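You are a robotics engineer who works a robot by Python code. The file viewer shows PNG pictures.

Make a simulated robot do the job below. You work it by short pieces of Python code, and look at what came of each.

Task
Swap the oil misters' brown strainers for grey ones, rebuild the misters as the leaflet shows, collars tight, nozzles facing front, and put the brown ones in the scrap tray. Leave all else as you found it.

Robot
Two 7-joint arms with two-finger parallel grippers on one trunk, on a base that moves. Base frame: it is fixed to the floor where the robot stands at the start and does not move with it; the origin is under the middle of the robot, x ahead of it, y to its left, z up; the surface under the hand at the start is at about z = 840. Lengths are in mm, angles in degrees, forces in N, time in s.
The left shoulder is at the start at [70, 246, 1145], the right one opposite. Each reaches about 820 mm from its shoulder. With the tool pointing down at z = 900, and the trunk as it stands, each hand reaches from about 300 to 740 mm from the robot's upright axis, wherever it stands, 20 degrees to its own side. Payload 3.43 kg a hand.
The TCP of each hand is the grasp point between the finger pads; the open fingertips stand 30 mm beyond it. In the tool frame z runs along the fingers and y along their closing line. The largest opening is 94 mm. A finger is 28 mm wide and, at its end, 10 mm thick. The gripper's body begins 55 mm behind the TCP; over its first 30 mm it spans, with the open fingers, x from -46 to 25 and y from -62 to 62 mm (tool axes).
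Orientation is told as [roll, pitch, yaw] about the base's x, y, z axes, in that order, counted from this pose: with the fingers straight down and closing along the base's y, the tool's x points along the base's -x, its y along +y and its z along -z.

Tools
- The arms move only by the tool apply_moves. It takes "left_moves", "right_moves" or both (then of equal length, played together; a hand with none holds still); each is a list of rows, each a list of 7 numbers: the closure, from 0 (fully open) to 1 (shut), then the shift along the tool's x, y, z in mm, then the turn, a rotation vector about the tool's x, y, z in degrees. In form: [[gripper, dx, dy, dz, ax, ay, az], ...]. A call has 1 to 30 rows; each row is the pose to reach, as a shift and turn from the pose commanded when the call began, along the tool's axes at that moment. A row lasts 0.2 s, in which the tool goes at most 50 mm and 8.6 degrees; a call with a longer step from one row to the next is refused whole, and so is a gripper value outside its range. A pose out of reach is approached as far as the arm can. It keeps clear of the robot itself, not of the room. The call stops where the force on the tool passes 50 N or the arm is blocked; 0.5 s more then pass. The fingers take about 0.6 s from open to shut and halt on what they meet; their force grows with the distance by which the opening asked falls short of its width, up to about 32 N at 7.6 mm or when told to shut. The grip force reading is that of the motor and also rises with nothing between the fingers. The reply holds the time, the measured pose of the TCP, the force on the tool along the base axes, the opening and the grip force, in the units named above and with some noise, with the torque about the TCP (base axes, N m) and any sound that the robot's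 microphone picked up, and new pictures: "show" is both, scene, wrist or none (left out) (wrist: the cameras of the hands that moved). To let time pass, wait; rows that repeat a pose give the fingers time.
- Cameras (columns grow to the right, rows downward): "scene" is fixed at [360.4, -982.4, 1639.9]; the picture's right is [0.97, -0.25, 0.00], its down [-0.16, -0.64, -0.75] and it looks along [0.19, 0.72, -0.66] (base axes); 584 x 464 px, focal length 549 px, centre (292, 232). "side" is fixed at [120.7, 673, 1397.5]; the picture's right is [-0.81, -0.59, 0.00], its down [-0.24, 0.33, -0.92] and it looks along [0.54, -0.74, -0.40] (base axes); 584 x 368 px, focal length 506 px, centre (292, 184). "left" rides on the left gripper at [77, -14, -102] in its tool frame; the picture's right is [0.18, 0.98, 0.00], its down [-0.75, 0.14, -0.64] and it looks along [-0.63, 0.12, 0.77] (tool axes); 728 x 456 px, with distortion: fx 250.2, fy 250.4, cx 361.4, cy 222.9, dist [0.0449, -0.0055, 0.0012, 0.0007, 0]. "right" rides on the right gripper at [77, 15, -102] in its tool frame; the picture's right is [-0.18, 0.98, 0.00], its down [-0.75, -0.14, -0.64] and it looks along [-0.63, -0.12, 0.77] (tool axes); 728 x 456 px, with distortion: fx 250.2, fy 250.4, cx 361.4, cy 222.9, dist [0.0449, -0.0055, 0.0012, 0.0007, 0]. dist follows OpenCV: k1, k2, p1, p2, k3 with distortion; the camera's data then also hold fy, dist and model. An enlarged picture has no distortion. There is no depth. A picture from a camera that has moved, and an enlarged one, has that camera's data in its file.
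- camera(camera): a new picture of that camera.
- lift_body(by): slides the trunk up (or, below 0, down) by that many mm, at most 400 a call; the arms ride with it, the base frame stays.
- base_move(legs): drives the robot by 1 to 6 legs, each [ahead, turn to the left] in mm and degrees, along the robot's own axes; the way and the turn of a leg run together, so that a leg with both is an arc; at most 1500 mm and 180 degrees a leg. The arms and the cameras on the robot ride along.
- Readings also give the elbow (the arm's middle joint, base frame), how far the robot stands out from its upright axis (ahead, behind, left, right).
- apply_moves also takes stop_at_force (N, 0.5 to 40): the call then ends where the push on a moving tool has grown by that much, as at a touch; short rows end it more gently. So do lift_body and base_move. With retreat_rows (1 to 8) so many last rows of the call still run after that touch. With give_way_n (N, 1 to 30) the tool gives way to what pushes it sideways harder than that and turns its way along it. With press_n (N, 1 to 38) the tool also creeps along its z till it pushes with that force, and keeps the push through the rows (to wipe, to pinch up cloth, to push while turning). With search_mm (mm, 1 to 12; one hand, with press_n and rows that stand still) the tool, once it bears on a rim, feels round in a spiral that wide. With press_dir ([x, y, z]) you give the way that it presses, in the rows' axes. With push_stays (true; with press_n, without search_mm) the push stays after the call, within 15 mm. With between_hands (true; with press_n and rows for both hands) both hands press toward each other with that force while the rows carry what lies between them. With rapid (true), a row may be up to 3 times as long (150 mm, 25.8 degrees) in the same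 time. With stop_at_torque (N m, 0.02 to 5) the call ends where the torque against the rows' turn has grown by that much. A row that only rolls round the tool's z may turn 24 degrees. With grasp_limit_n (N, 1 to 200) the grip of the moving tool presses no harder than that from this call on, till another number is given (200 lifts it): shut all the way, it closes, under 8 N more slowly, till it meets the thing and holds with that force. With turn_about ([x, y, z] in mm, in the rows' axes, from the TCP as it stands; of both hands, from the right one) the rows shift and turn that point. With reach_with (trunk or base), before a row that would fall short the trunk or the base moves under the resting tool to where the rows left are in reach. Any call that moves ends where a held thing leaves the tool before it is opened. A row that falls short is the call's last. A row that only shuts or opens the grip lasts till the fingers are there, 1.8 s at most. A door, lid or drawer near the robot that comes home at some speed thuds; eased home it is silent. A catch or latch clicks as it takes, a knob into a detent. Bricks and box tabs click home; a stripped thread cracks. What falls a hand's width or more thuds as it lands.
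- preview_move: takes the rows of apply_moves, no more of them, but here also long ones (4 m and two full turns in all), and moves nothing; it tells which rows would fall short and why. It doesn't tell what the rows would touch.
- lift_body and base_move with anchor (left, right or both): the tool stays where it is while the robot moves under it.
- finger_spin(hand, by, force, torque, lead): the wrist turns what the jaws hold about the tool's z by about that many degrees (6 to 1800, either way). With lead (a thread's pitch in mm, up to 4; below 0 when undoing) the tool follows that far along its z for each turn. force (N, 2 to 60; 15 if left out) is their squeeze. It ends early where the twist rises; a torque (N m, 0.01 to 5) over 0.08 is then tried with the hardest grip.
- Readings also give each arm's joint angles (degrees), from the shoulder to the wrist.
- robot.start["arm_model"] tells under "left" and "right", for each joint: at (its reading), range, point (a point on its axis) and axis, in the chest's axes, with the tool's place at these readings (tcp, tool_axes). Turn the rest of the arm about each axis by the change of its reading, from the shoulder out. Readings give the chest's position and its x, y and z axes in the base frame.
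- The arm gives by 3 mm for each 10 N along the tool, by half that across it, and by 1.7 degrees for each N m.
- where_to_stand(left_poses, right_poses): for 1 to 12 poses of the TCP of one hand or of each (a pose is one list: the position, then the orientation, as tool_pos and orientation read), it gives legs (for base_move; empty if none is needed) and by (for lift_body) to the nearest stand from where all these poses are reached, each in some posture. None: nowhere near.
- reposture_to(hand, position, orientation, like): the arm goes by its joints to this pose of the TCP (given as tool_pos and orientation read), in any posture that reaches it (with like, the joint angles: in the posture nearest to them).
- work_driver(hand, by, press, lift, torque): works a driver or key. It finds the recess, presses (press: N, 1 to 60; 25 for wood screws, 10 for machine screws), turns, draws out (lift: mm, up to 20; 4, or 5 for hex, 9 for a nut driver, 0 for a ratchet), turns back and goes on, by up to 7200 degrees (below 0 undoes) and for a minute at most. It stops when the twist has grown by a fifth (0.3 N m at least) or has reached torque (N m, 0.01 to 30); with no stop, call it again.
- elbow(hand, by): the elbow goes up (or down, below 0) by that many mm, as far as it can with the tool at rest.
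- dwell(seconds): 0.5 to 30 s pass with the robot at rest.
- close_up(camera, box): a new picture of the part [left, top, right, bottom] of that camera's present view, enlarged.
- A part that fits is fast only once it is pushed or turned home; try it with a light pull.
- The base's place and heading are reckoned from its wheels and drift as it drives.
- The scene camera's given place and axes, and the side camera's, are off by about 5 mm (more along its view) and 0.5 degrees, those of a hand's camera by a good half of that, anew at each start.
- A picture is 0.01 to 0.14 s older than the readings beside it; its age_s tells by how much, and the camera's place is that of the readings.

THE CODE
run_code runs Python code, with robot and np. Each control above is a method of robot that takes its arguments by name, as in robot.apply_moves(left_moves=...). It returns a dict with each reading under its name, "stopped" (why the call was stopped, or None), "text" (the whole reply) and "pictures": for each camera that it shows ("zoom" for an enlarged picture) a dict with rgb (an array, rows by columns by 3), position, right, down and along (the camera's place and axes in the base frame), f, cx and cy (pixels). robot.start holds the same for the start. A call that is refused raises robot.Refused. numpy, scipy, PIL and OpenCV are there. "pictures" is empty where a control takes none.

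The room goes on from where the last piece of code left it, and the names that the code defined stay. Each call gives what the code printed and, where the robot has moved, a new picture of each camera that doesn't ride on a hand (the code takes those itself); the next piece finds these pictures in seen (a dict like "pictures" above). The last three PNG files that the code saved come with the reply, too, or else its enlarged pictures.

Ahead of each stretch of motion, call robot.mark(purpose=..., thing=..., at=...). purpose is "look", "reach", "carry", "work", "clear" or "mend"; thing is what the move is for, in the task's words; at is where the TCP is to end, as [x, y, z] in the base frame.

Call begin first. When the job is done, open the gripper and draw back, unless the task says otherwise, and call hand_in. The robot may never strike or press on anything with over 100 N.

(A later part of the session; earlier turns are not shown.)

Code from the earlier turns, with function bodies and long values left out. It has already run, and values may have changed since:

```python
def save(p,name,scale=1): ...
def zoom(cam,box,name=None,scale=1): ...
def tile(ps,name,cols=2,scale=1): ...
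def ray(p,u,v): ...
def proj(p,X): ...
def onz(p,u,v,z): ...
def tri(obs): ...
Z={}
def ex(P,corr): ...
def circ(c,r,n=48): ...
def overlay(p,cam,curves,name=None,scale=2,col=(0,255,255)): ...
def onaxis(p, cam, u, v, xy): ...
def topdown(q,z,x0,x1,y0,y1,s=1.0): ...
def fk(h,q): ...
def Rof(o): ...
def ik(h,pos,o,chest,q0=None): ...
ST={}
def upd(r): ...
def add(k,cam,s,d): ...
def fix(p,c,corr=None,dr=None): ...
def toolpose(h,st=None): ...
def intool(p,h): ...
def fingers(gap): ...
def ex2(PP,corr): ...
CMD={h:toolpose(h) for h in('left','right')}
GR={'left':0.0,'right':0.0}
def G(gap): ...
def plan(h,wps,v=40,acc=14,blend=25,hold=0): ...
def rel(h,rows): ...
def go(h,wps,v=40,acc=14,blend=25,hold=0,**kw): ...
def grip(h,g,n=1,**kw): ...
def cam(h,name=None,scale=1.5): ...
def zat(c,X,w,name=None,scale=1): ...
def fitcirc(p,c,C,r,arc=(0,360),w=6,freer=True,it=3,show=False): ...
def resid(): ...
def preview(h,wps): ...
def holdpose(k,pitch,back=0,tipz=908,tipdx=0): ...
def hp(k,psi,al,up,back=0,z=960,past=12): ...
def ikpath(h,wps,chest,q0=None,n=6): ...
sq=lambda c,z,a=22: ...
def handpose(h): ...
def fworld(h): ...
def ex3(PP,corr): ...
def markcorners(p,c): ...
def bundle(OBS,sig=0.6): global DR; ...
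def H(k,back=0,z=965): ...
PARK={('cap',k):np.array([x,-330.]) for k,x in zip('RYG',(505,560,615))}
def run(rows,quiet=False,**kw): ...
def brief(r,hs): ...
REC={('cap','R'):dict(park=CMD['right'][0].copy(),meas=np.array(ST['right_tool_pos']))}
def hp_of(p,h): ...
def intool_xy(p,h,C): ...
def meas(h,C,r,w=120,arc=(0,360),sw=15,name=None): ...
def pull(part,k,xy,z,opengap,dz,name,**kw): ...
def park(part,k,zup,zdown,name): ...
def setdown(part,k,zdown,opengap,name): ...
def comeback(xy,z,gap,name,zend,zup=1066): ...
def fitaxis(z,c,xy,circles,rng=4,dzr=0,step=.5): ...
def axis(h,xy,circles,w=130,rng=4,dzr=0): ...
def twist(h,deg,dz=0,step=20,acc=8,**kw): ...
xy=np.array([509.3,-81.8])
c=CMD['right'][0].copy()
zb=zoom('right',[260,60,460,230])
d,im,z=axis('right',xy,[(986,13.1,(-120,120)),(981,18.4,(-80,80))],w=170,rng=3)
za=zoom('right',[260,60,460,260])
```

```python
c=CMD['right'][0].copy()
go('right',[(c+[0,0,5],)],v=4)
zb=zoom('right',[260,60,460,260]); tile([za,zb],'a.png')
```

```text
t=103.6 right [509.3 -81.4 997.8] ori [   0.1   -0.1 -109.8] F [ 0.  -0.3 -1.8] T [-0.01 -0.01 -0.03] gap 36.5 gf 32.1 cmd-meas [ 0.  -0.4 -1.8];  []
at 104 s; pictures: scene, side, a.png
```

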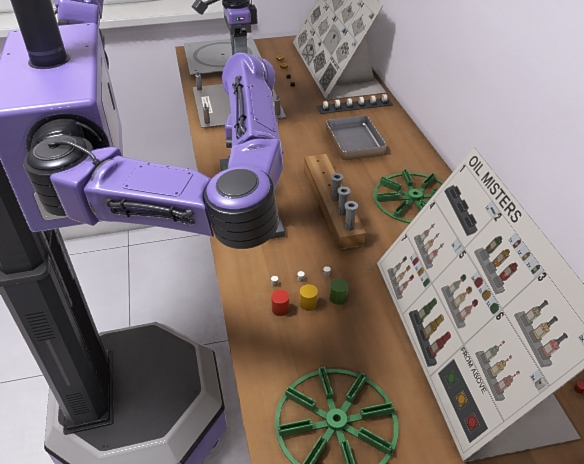

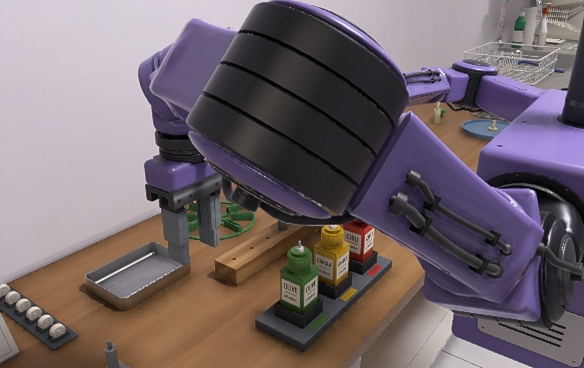

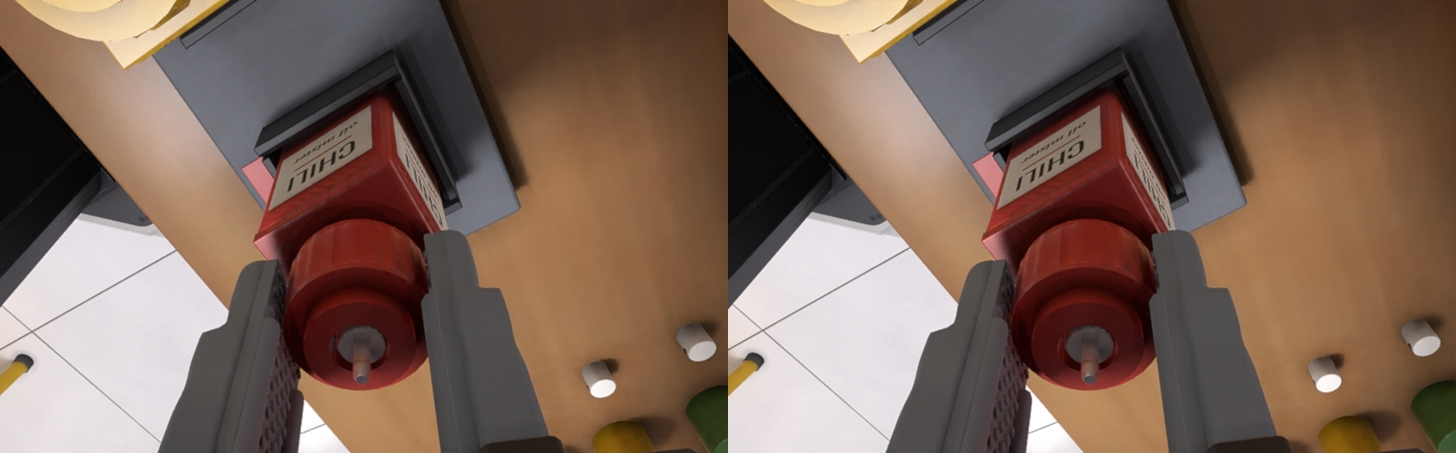

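```python
go('right',[(c,)],v=4,quiet=True)
grip('right',G(48),quiet=True)
twist('right',-325,step=23,acc=12)
grip('right',1.0)
z0=zoom('right',[260,60,460,260])
r,a=twist('right',165,dz=5,step=22,acc=10)
za=zoom('right',[260,60,460,260]); tile([z0,za,zat('scene',[*xy,950],97)],'a.png')
```

```text
t=108.6 right [510.1 -80.3 992.6] ori [ -0.1  -0.1 -75.1] F [ 0.1 -0.3 -0.7] T [-0.02  0.01  0.03] gap 47.6 gf 0.0 cmd-meas [-0.8 -1.5 -1.6];  []
   turned -325 joints [153.6, 11.2, 36.5, 121.5, -18.5, -55.5, 144.3]
t=109.3 right [508.9 -79.9 993. ] ori [ -0.1  -0.2 -75.1] F [-0.4  0.8  0.3] T [ 0.03  0.02 -0.04] gap 37.0 gf 32.7 cmd-meas [ 0.4 -1.9 -2. ];  ['left_mean force: [0.11, -0.26, -0.07]', 'right_mean force: [-0.01, 0.51, 0.08]']
t=111.7 right [510.5 -80.4 995.9] ori [-0.2  0.2 90.3] F [-0.3  0.6 -0.9] T [-0.01  0.03 -0.01] gap 37.0 gf 31.3 cmd-meas [-1.2 -1.4  0.1];  []
   turned 165 joints [121.9, 35.6, 66.6, 121.5, -43.6, -88.4, 13.4]
at 112 s; pictures: scene, side, a.png
```

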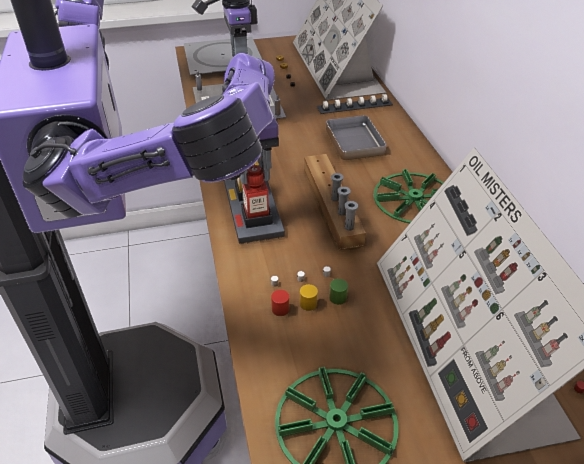

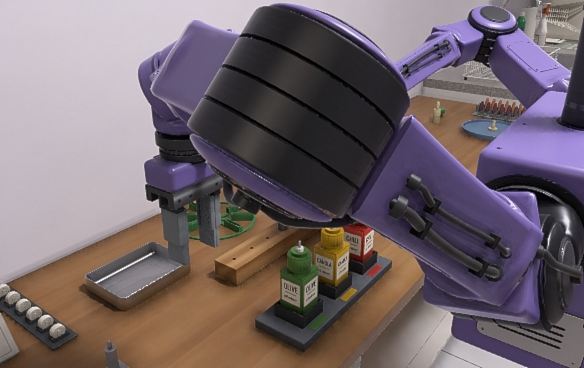

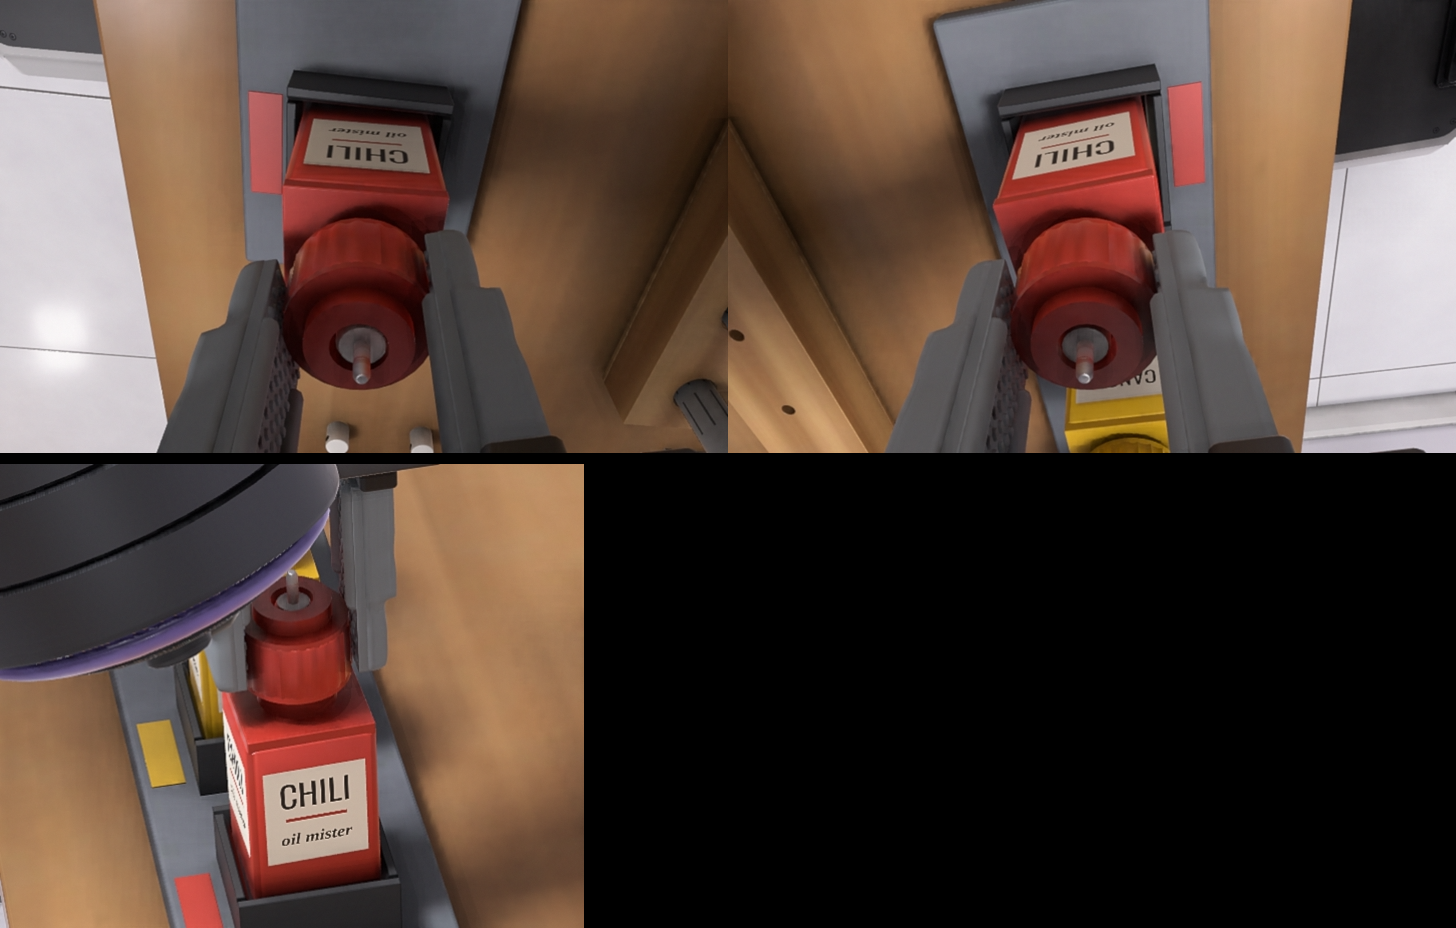

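```python
r,a=twist('right',160,dz=3.5,step=22,acc=10)
zb=zoom('right',[260,60,460,260]); tile([za,zb],'a.png')
```

```text
t=114.1 right [ 509.   -80.7 1000. ] ori [  -0.1    0.  -109.8] F [-0.8 -0.1 -1.6] T [ 0.    0.04 -0.02] gap 37.0 gf 31.9 cmd-meas [ 0.3 -1.1 -0.5];  []
   turned 160 joints [92.9, 39.3, 95.0, 121.3, -45.4, -116.4, -128.9]
at 114 s; pictures: scene, side, a.png
```

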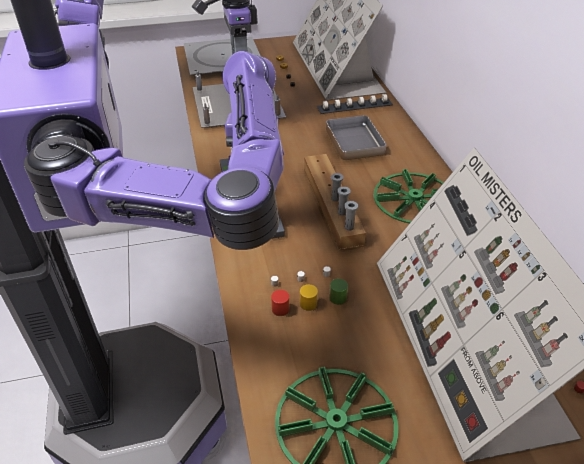

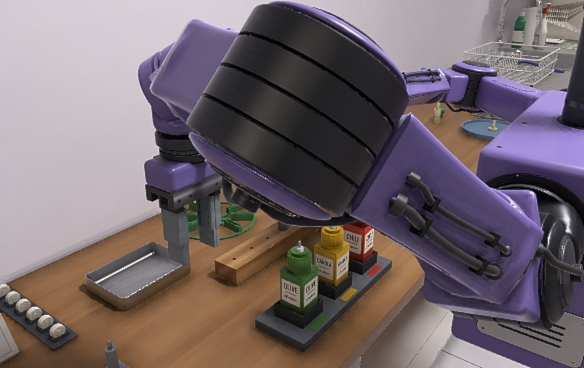

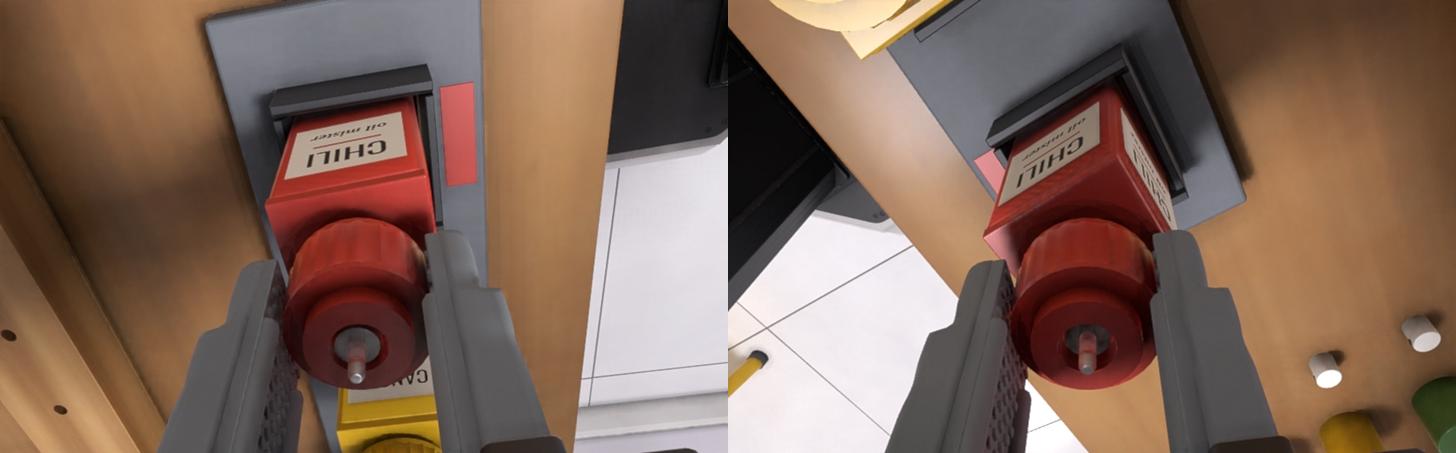

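```python
c=CMD['right'][0].copy()
go('right',[(c-[0,0,5.5],)],v=4,quiet=True)
grip('right',G(48),quiet=True)
twist('right',-290,step=23,acc=12)
grip('right',1.0)
z0=zoom('right',[260,60,460,260])
r,a=twist('right',150,dz=7,step=22,acc=10)
za=zoom('right',[260,60,460,260]); tile([z0,za,zat('scene',[*xy,950],97)],'a.png')
```

```text
t=118.8 right [507.9 -80.1 995.6] ori [ -0.3  -0.1 -40.3] F [-0.1 -0.9  0. ] T [-0.01 -0.01  0.01] gap 48.1 gf 0.1 cmd-meas [ 1.4 -1.7 -1.6];  []
   turned -290 joints [146.9, 19.4, 43.2, 121.6, -28.4, -63.4, 121.2]
t=119.6 right [507.9 -80.6 995.7] ori [  0.    0.1 -40.1] F [0.4 1.5 1.3] T [0.11 0.   0.  ] gap 37.1 gf 31.9 cmd-meas [ 1.4 -1.2 -1.7];  ['left_mean force: [-0.13, 0.0, 0.24]', 'right_mean force: [0.27, 0.26, 0.39]']
t=121.8 right [ 508.4  -80.9 1002.3] ori [  0.2   0.1 110.2] F [ 0.2  0.2 -0.4] T [-0.05  0.01  0.01] gap 37.1 gf 32.6 cmd-meas [ 0.9 -0.9 -1.3];  []
   turned 150 joints [118.2, 36.9, 71.4, 121.2, -43.0, -93.6, -3.6]
at 122 s; pictures: scene, side, a.png
```

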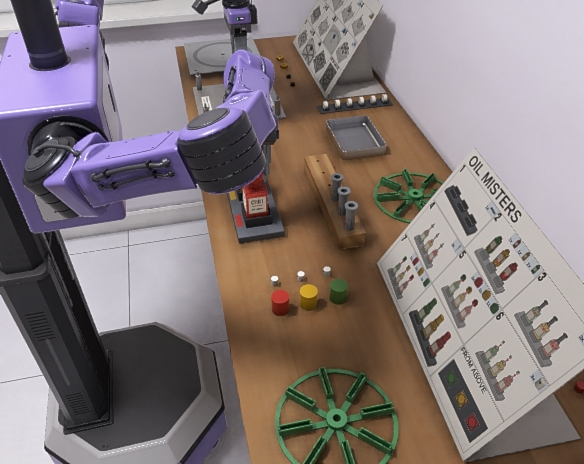

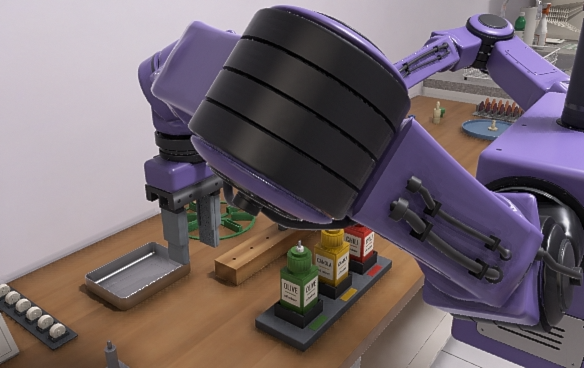

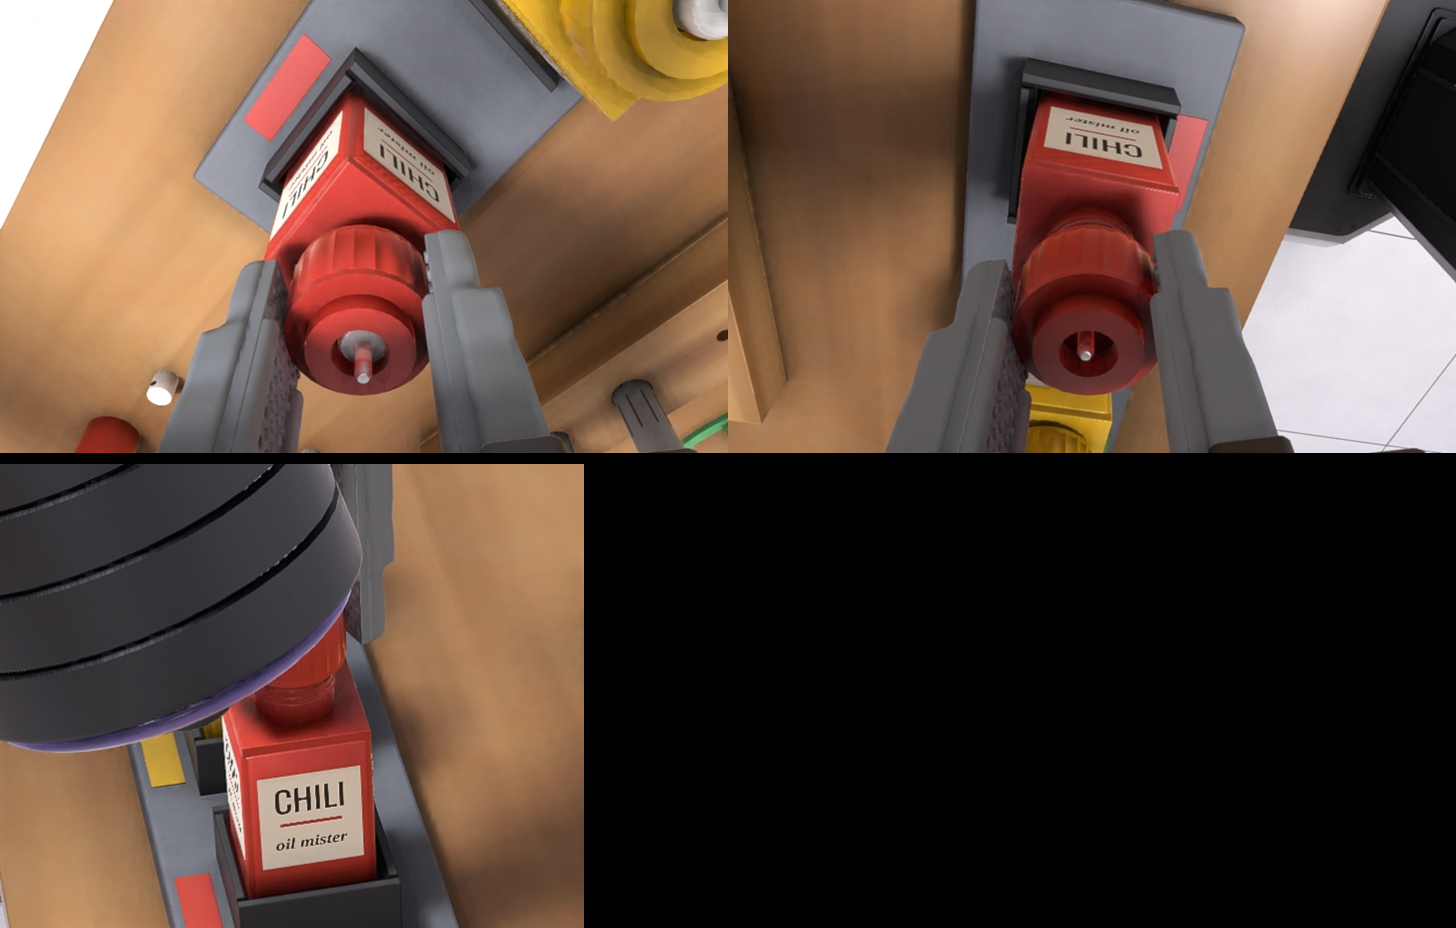

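```python
pk=PARK['col','R']; c=CMD['right'][0]
REC['col','R']={}
robot.mark(purpose='carry',thing='red collar',at=[*pk,879])
go('right',[([c[0],c[1],1054],),([507,-175,1040],[0,0,40]),([*pk,965],[0,0,0]),([*pk,886],)],blend=[12,40,30],grasp_limit_n=20)
setdown('col','R',879,48,'red collar')
tile([zat('scene',[*xy,970],97),zat('side',[*xy,970],100),zoom('right',[260,60,460,260])],'a.png')
print(ST['right_joint angles'])
```

```text
t=126.7 right [ 506.  -199.   888.3] ori [0.  0.2 0. ] F [ 0.4 -0.9 -0.1] T [ 0.02 -0.01 -0.01] gap 37.2 gf 20.0 cmd-meas [-1.  -1.  -2.3];  []
t=127.9 right [ 504.9 -198.5  876.8] ori [ 0.   0.2 -0.1] F [-0.1  0.2  0.5] T [-0.01 -0.01  0.01] gap 37.2 gf 20.0 cmd-meas [ 0.1 -1.5 -0.8];  []
t=128.5 right [ 504.9 -198.4  876.7] ori [ 0.   0.2 -0.1] F [-0.1  0.1 -0.7] T [ 0.02  0.   -0.03] gap 48.5 gf 0.1 cmd-meas [ 0.1 -1.6 -0.7];  ['left_mean force: [0.04, 0.15, 0.01]', 'right_mean force: [0.23, -0.04, -0.07]']
[126.2, 48.5, 37.4, 129.1, -66.5, -67.8, 86.8]
at 129 s; pictures: scene, side, a.png
```

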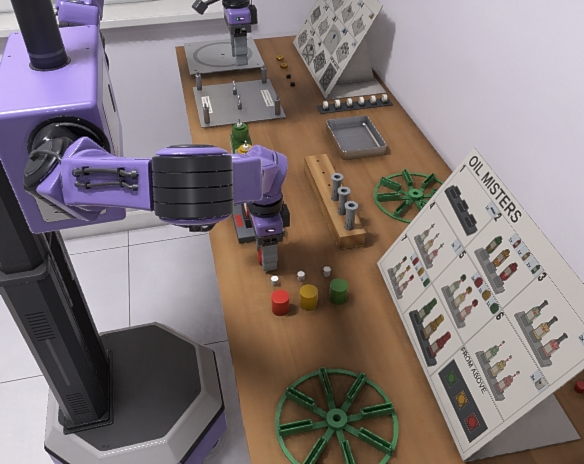

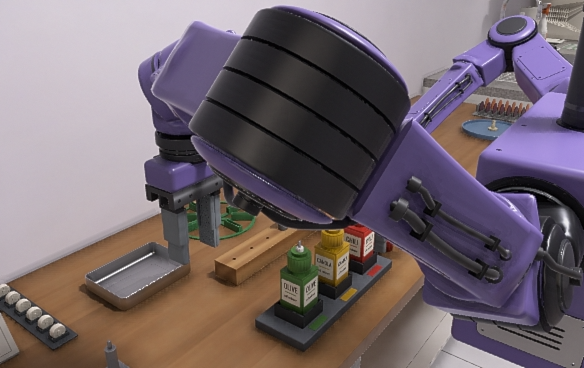

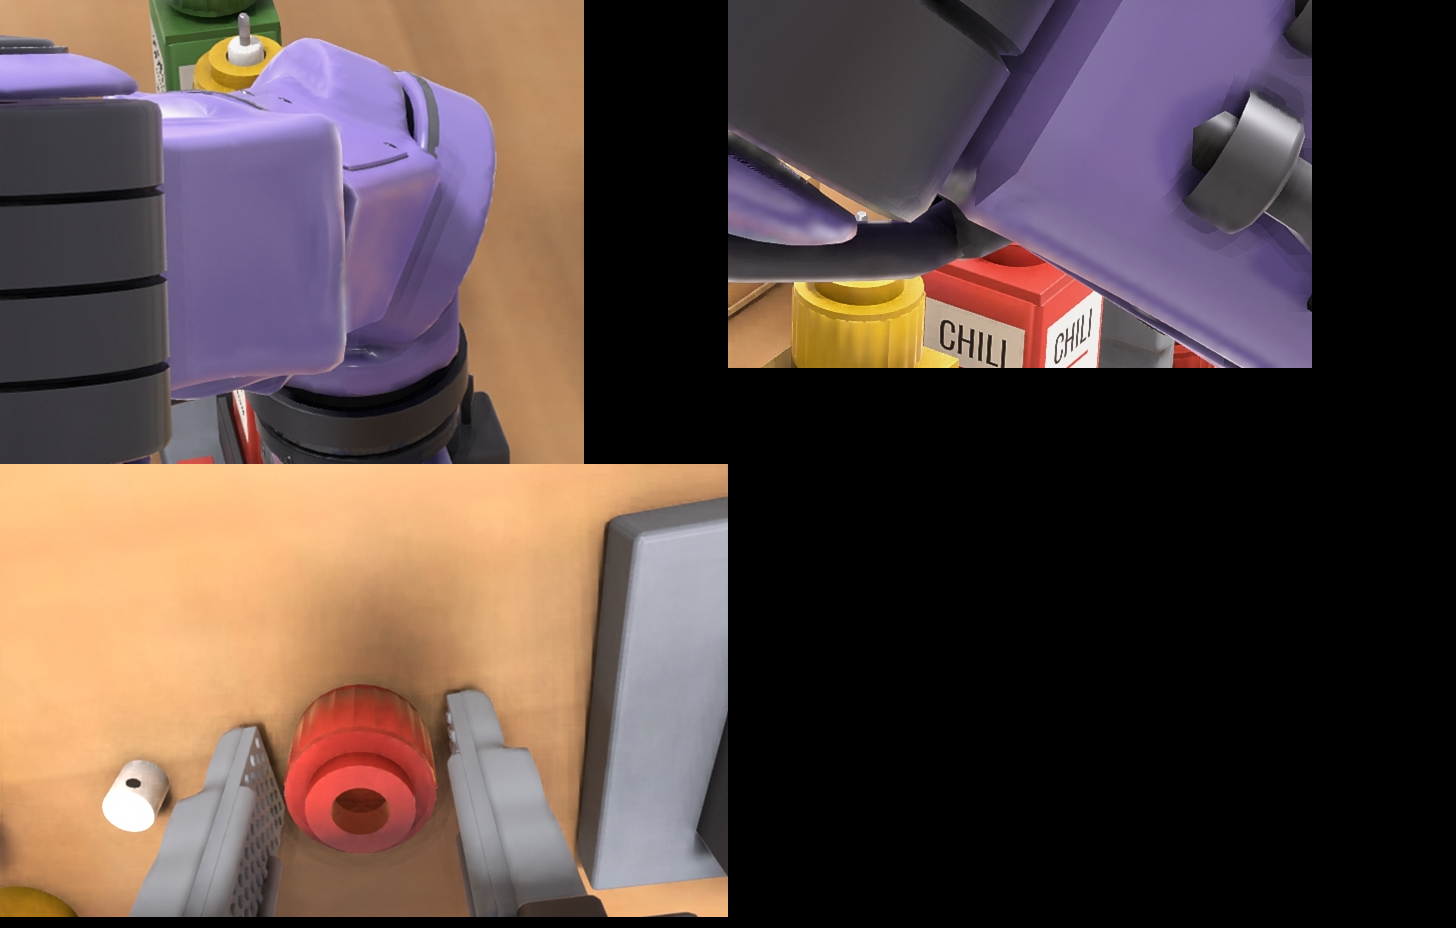

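```python
YAW0=-85
c=CMD['right'][0]; xy=np.array([511.,12.5])
robot.mark(purpose='reach',thing='yellow collar',at=[*xy,985])
go('right',[([c[0],c[1],975],),([507,-150,1058],[0,0,-20],G(50)),([*xy,1058],[0,0,YAW0],G(54)),([*xy,1030],)],blend=[35,40,12],grasp_limit_n=200)
print(ST['right_joint angles'])
COL=[(983,13.1,None),(978,18.4,None),(983,6.7,(-80,80))]
d,im,z=axis('right',xy,COL,w=150,dzr=0); 
Z['pumpR']=zat('scene',[510,-82,970],60); tile([im,zat('right',[510,-82,975],90),Z['pumpR']],'a.png')
```

```text
t=132.6 right [ 510.2   11.7 1030.6] ori [ -0.1   0.2 -85.1] F [-0.4 -0.2 -0.7] T [ 0.02 -0.02 -0.03] gap 53.6 gf 0.1 cmd-meas [ 0.8  0.8 -0.6];  []
[151.9, 0.8, 47.0, 108.0, -7.6, -64.8, 161.0]
axis [507.1  12.    0. ] score 0.87 rel hand [0.1  1.56] hand [ 507.     10.44 1030.89]
at 133 s; pictures: scene, side, a.png
```

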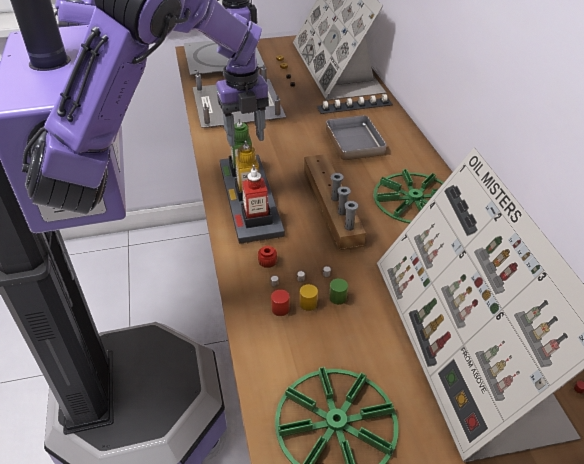

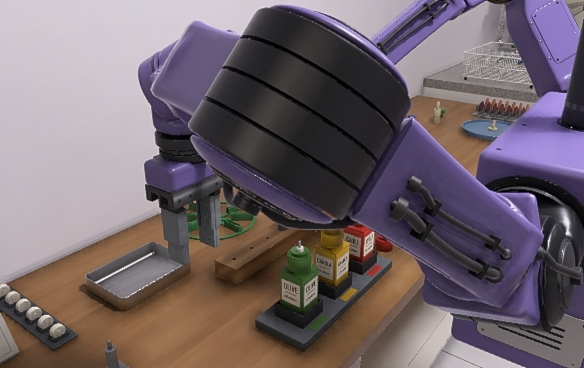

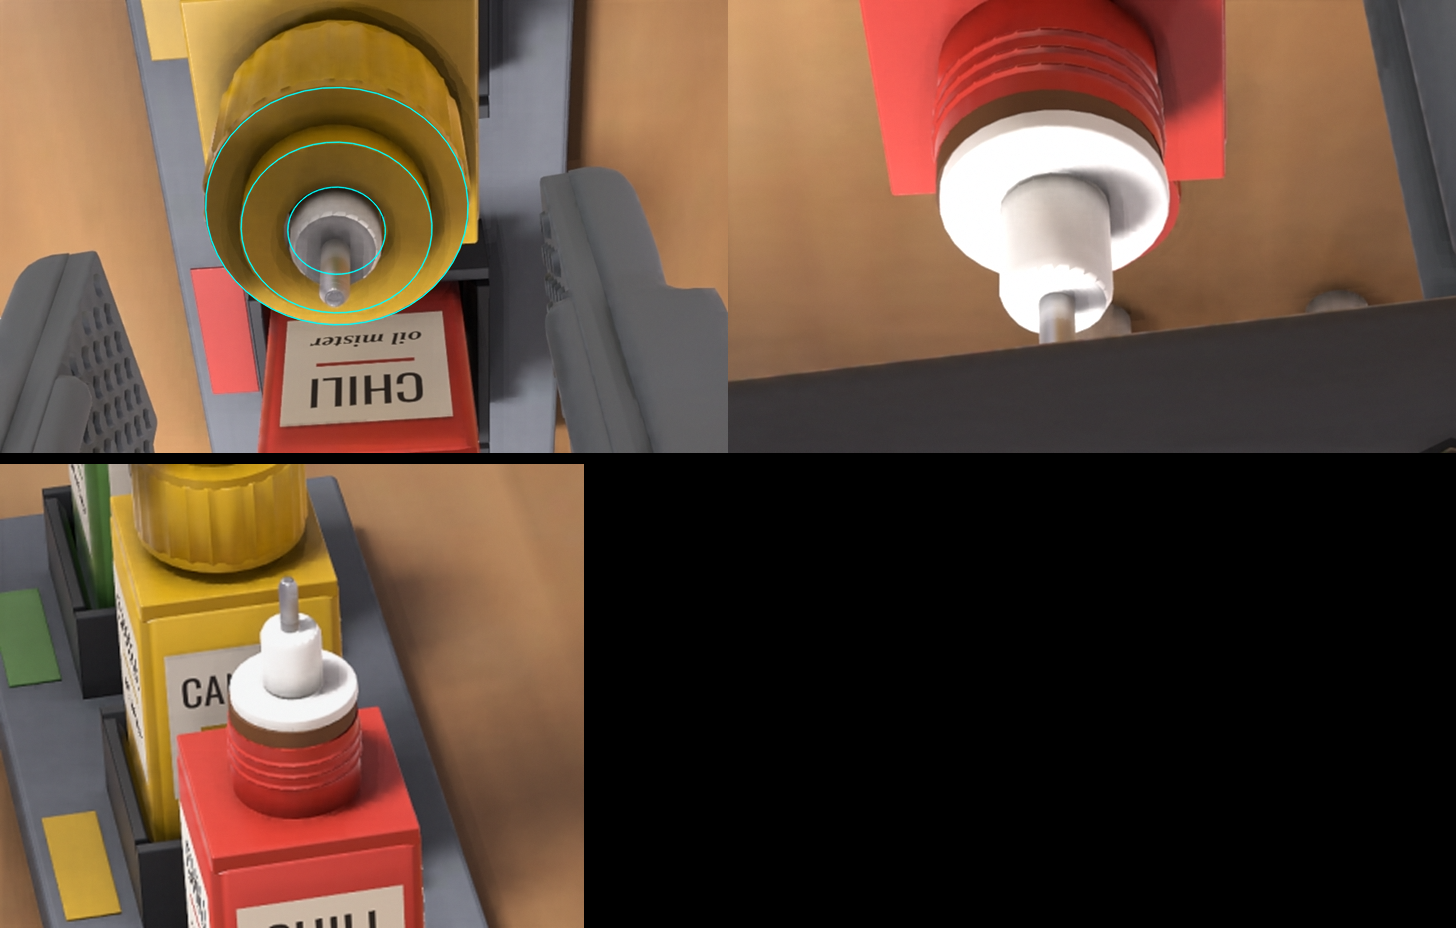

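```python
def unscrew(k,xy,name,stroke=375):
    go('right',[([*xy,984.5],None,G(48))],v=22)
    robot.mark(purpose='work',thing=name,at=[*xy,999])
    for i in range(3):
        grip('right',1.0,quiet=(i>0))
        r,a=twist('right',stroke,dz=3.2 if i<2 else 8,step=22,acc=8 if i==0 else 10)
        if r['stopped'] or np.linalg.norm(r['right_force'])>12: return False
        if i<2:
            grip('right',G(48),quiet=True)
            r,a=twist('right',-stroke,step=23.5,acc=12)
            if r['stopped']: return False
    return True
print(robot.preview_move(right_moves=[[GR['right'],0,0,45,0,0,0],[GR['right'],0,0,45,0,0,-170],[GR['right'],0,0,45,0,0,-340],[GR['right'],0,0,45,0,0,-375]])['text'])
xy=np.array([511.0,13.3])
ok=unscrew('Y',xy,'yellow collar'); print(ok)
tile([zoom('right',[260,60,460,260]),zat('side',[*xy,950],100)],'a.png')
```

```text
every row is in reach
t=134.2 right [511.3  13.8 986.7] ori [ -0.2   0.1 -85. ] F [0.  0.7 1. ] T [ 0.   -0.04  0.01] gap 48.2 gf 0.0 cmd-meas [-0.3 -0.5 -2.2];  []
t=134.8 right [511.4  14.2 986.7] ori [ -0.2   0.  -85. ] F [ 0.5 -0.8  0.6] T [0.01 0.05 0.03] gap 36.9 gf 32.3 cmd-meas [-0.4 -0.9 -2.2];  ['left_mean force: [-0.24, -0.01, -0.01]', 'right_mean force: [-0.13, -0.11, 0.01]']
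t=139.4 right [510.   13.6 988.3] ori [  0.3   0.  -69.7] F [0.8 1.2 4.2] T [ 0.06 -0.06  0.02] gap 36.9 gf 32.3 cmd-meas [ 1.  -0.3 -0.6];  []
   turned 375 joints [75.9, 17.7, 108.1, 109.8, -47.3, -136.6, -150.3]
t=144.5 right [511.4  14.9 987.6] ori [ -0.1  -0.2 -85.1] F [ 0.5  0.5 -0.4] T [-0.02 -0.02 -0.02] gap 47.9 gf 0.0 cmd-meas [-0.4 -1.6  0.1];  []
   turned -375 joints [148.4, -3.1, 44.6, 109.1, -11.3, -57.0, 159.5]
t=149.4 right [510.7  13.5 992.4] ori [  0.1   0.  -69.8] F [ 2.3 -0.3  0. ] T [-0.03 -0.14 -0.01] gap 36.7 gf 32.4 cmd-meas [ 0.3 -0.2 -1.5];  []
   turned 375 joints [76.1, 17.3, 108.5, 109.2, -46.3, -137.5, -149.6]
t=154.0 right [510.3  13.3 990.7] ori [ -0.2  -0.1 -85.3] F [-1.1 -0.1  0.1] T [-0.01  0.03 -0.02] gap 47.6 gf 0.0 cmd-meas [0.7 0.  0.2];  []
   turned -375 joints [149.1, -2.9, 44.6, 109.3, -10.5, -57.3, 159.2]
t=159.2 right [510.2  13.8 998.4] ori [ -0.2   0.1 -69.6] F [-0.9  0.3 -0.7] T [0.01 0.01 0.02] gap 37.0 gf 31.8 cmd-meas [ 0.8 -0.5  0.5];  []
   turned 375 joints [76.7, 17.1, 109.2, 109.0, -44.5, -138.6, -148.9]
True
at 159 s; pictures: scene, side, a.png
```

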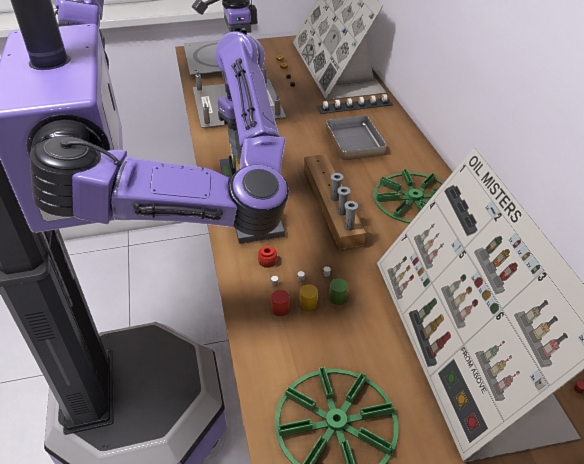

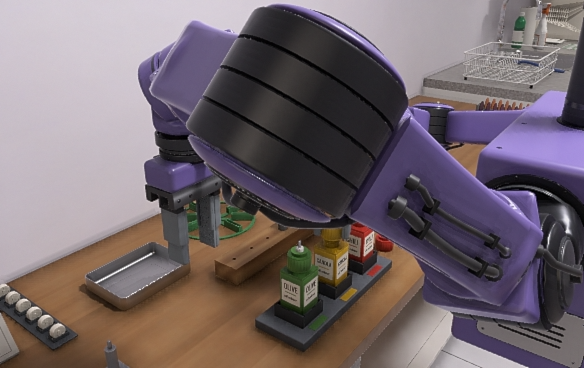

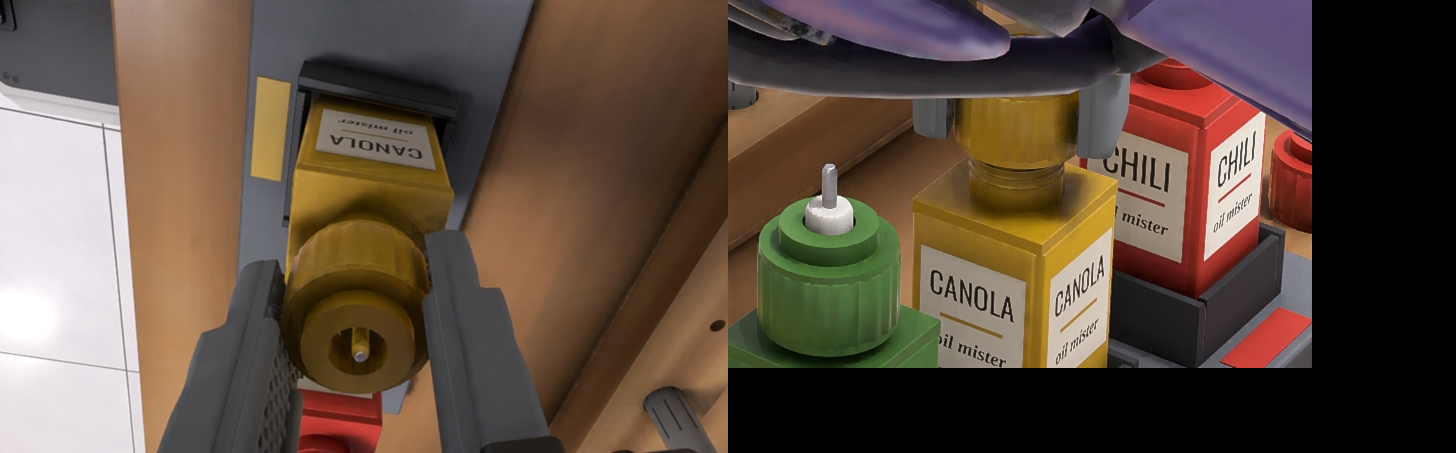

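```python
pk=PARK['col','Y']; c=CMD['right'][0]
REC['col','Y']={}
robot.mark(purpose='carry',thing='yellow collar',at=[*pk,876])
go('right',[([c[0],c[1],1056],),([555,-130,1056],[0,0,215]),([*pk,975],[0,0,180]),([*pk,882],)],blend=[12,40,30],grasp_limit_n=20)
print(ST['right_joint angles'],ST['right_elbow'])
setdown('col','Y',874,48,'yellow collar')
im0=zoom('right',[260,60,460,260])
c=CMD['right'][0]; xy=np.array([513.5,107.5])
robot.mark(purpose='reach',thing='green collar',at=[*xy,985])
go('right',[([c[0],c[1],975],),([550,-130,1060],[0,0,120],G(50)),([535,-10,1065],[0,0,20],G(52)),([*xy,1060],[0,0,YAW0],G(54)),([*xy,1030],)],blend=[35,40,30,12],v=43,grasp_limit_n=200)
print(ST['right_joint angles'])
d,im,z=axis('right',xy,COL,w=150,dzr=0); tile([im0,im],'a.png')
```

```text
t=163.8 right [ 560.2 -200.6  881.9] ori [   0.2   -0.2 -179.9] F [ 0.2 -0.2  0.3] T [-0.01 -0.02  0.02] gap 37.1 gf 19.8 cmd-meas [-0.2  0.6  0.1];  []
[77.7, 57.6, 91.4, 117.5, -67.9, -103.0, -87.7] [369.0, -476.4, 1104.8]
t=165.5 right [ 559.3 -197.8  874.2] ori [   0.2   -0.2 -179.9] F [-0.6 -0.3  1.3] T [ 0.04  0.01 -0.02] gap 37.1 gf 19.5 cmd-meas [ 0.7 -2.2 -0. ];  ["stopped in row 5 (right hand): the force on the tool changed by as much as was asked; the commanded pose now lies on the row's line, as far along as t"]
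t=166.1 right [ 559.4 -197.8  874. ] ori [   0.2   -0.2 -179.9] F [0.5 0.1 0.6] T [-0.01 -0.03 -0.01] gap 48.1 gf 0.0 cmd-meas [ 0.6 -2.2  0.2];  ['left_mean force: [0.14, 0.17, -0.07]', 'right_mean force: [-0.22, 0.04, 0.37]']
t=174.8 right [ 512.   107.3 1030.3] ori [ -0.2  -0.2 -85.1] F [-0.3  1.2 -0.1] T [-0.04  0.01  0.01] gap 53.6 gf 0.2 cmd-meas [ 1.5  0.2 -0.3];  []
[147.7, -14.5, 51.0, 90.6, 0.3, -70.0, 164.8]
axis [511.5 107.1   0. ] score 0.68 rel hand [1.49 1.3 ] hand [ 510.01  105.8  1031.59]
at 175 s; pictures: scene, side, a.png
```

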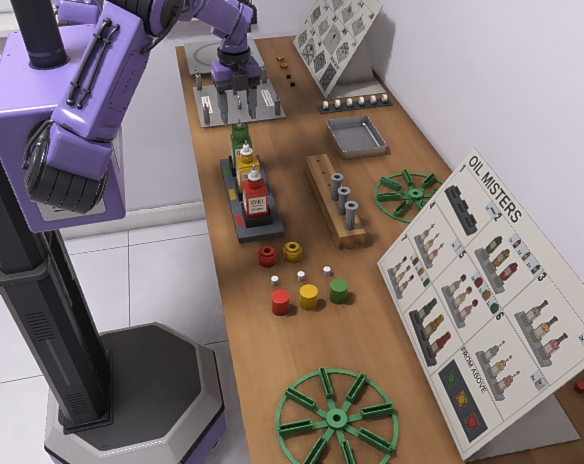

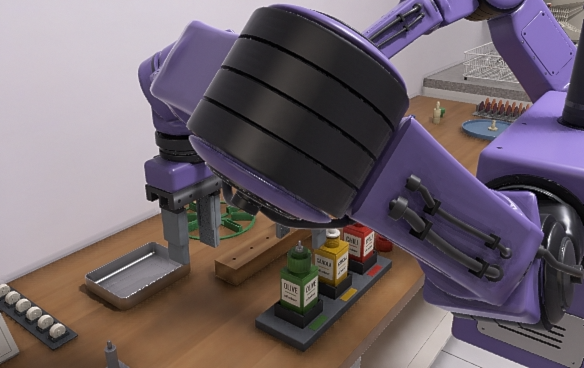

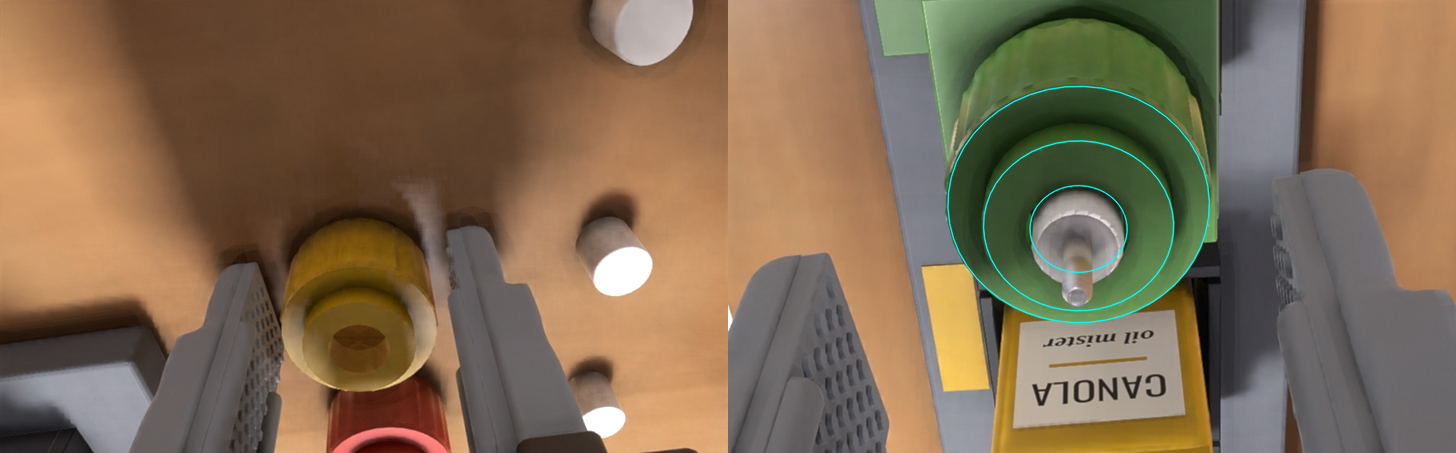

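```python
print(robot.preview_move(right_moves=[[GR['right'],0,0,45,0,0,0],[GR['right'],0,0,45,0,0,-170],[GR['right'],0,0,45,0,0,-340],[GR['right'],0,0,45,0,0,-375]])['text'])
xy=np.array([514.0,108.2])
ok=unscrew('G',xy,'green collar'); print(ok)
tile([zoom('right',[260,60,460,260]),zat('side',[*xy,950],100)],'a.png')
```

```text
every row is in reach
t=176.3 right [512.2 108.9 985.8] ori [ -0.3  -0.2 -85. ] F [-0.7 -0.3 -0.1] T [0.01 0.04 0.  ] gap 48.1 gf 0.0 cmd-meas [ 1.8 -0.7 -1.3];  []
t=176.9 right [512.5 108.9 985.8] ori [ -0.3  -0.3 -85. ] F [-0.1 -0.6  0.5] T [0.03 0.06 0.03] gap 37.2 gf 32.5 cmd-meas [ 1.5 -0.7 -1.3];  ['left_mean force: [-0.19, 0.29, -0.16]', 'right_mean force: [-0.3, -0.2, 0.08]']
t=181.3 right [513.5 109.8 988.5] ori [ -0.2   0.3 -69.6] F [-0.5 -0.4  3.7] T [-0.11  0.12 -0.02] gap 36.9 gf 32.1 cmd-meas [ 0.5 -1.6 -0.8];  []
   turned 375 joints [73.0, -2.4, 110.5, 91.5, -50.8, -143.4, -146.4]
t=186.5 right [513.8 110.  988.2] ori [ -0.1  -0.1 -85. ] F [ 0.  -0.9  0.5] T [-0.03  0.    0.02] gap 47.9 gf 0.0 cmd-meas [ 0.2 -1.8 -0.5];  []
   turned -375 joints [140.8, -14.3, 51.9, 91.4, -9.3, -65.8, 168.7]
t=191.5 right [513.5 109.9 990.9] ori [  0.    0.  -69.7] F [-0.3  0.4  3.4] T [-0.01  0.05 -0.02] gap 36.5 gf 31.6 cmd-meas [ 0.5 -1.7  0. ];  []
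   turned 375 joints [75.2, -2.0, 109.2, 91.4, -50.6, -140.9, -147.4]
t=196.1 right [512.  108.7 990.1] ori [ -0.1  -0.1 -85. ] F [-0.1 -0.8 -0.6] T [ 0.01  0.02 -0.04] gap 47.5 gf 0.0 cmd-meas [ 2.  -0.5  0.8];  []
   turned -375 joints [140.9, -14.0, 52.2, 91.7, -9.5, -66.0, 169.2]
t=201.0 right [513.6 109.9 998.7] ori [ -0.2  -0.2 -69.6] F [ 0.5 -0.3 -0.2] T [ 0.02  0.03 -0.04] gap 36.8 gf 31.9 cmd-meas [ 0.4 -1.7  0.2];  []
   turned 375 joints [75.8, -2.4, 110.1, 91.1, -48.4, -143.0, -145.8]
True
at 201 s; pictures: scene, side, a.png
```

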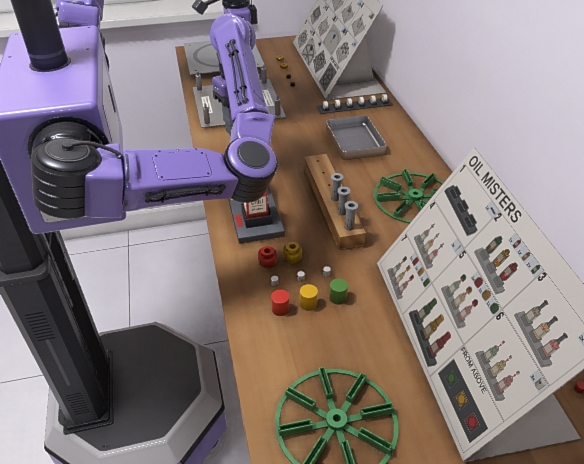

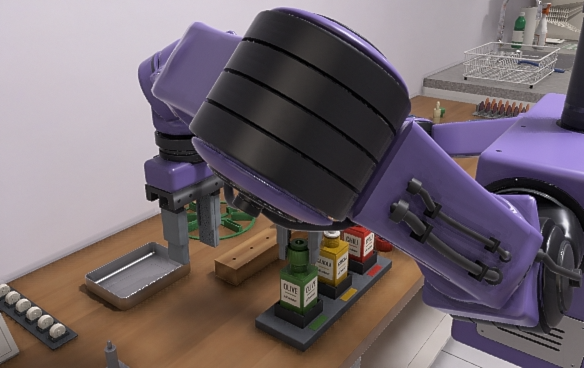

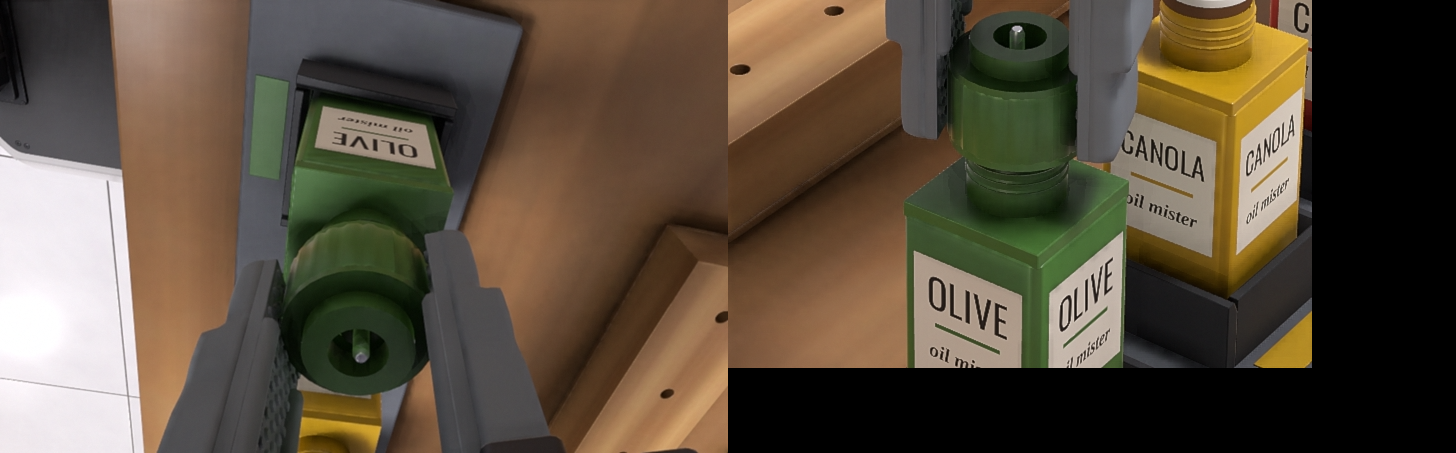

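```python
PARK['col','G']=np.array([608.,-202]); pk=PARK['col','G']; c=CMD['right'][0]
REC['col','G']={}
robot.mark(purpose='carry',thing='green collar',at=[*pk,875])
go('right',[([c[0],c[1],1058],[0,0,275]),([560,0,1062],[0,0,170]),([595,-140,1050],[0,0,60]),([*pk,985],[0,0,0]),([*pk,881],)],blend=[12,40,40,25],v=43,grasp_limit_n=20)
setdown('col','G',874,48,'green collar')
Z['pG']=zat('side',[514,108,970],98); Z['pS']=zat('scene',[513,60,970],97)
tile([zoom('right',[260,60,460,260]),Z['pG'],Z['pS'],zoom('scene',[415,215,455,265])],'a.png')
```

```text
t=210.0 right [ 607.  -201.7  880.6] ori [-0.1  0.2  0. ] F [-0.3  0.6 -0.6] T [0.01 0.01 0.01] gap 37.3 gf 20.3 cmd-meas [ 1.  -0.3  0.4];  []
t=211.7 right [ 607.6 -201.3  872.1] ori [-0.1  0.2  0. ] F [-0.1 -0.2  0.7] T [-0.01 -0.01  0.02] gap 37.3 gf 20.1 cmd-meas [ 0.4 -0.7  0. ];  ["stopped in row 4 (right hand): the force on the tool changed by as much as was asked; the commanded pose now lies on the row's line, as far along as t"]
t=212.2 right [ 607.7 -201.3  872. ] ori [-0.1  0.2  0. ] F [ 0.2  0.4 -0.3] T [ 0.01  0.02 -0.01] gap 48.3 gf 0.1 cmd-meas [ 0.3 -0.7  0.1];  ['left_mean force: [-0.07, -0.15, 0.09]', 'right_mean force: [-0.07, 0.53, 0.15]']
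at 212 s; pictures: scene, side, a.png
```

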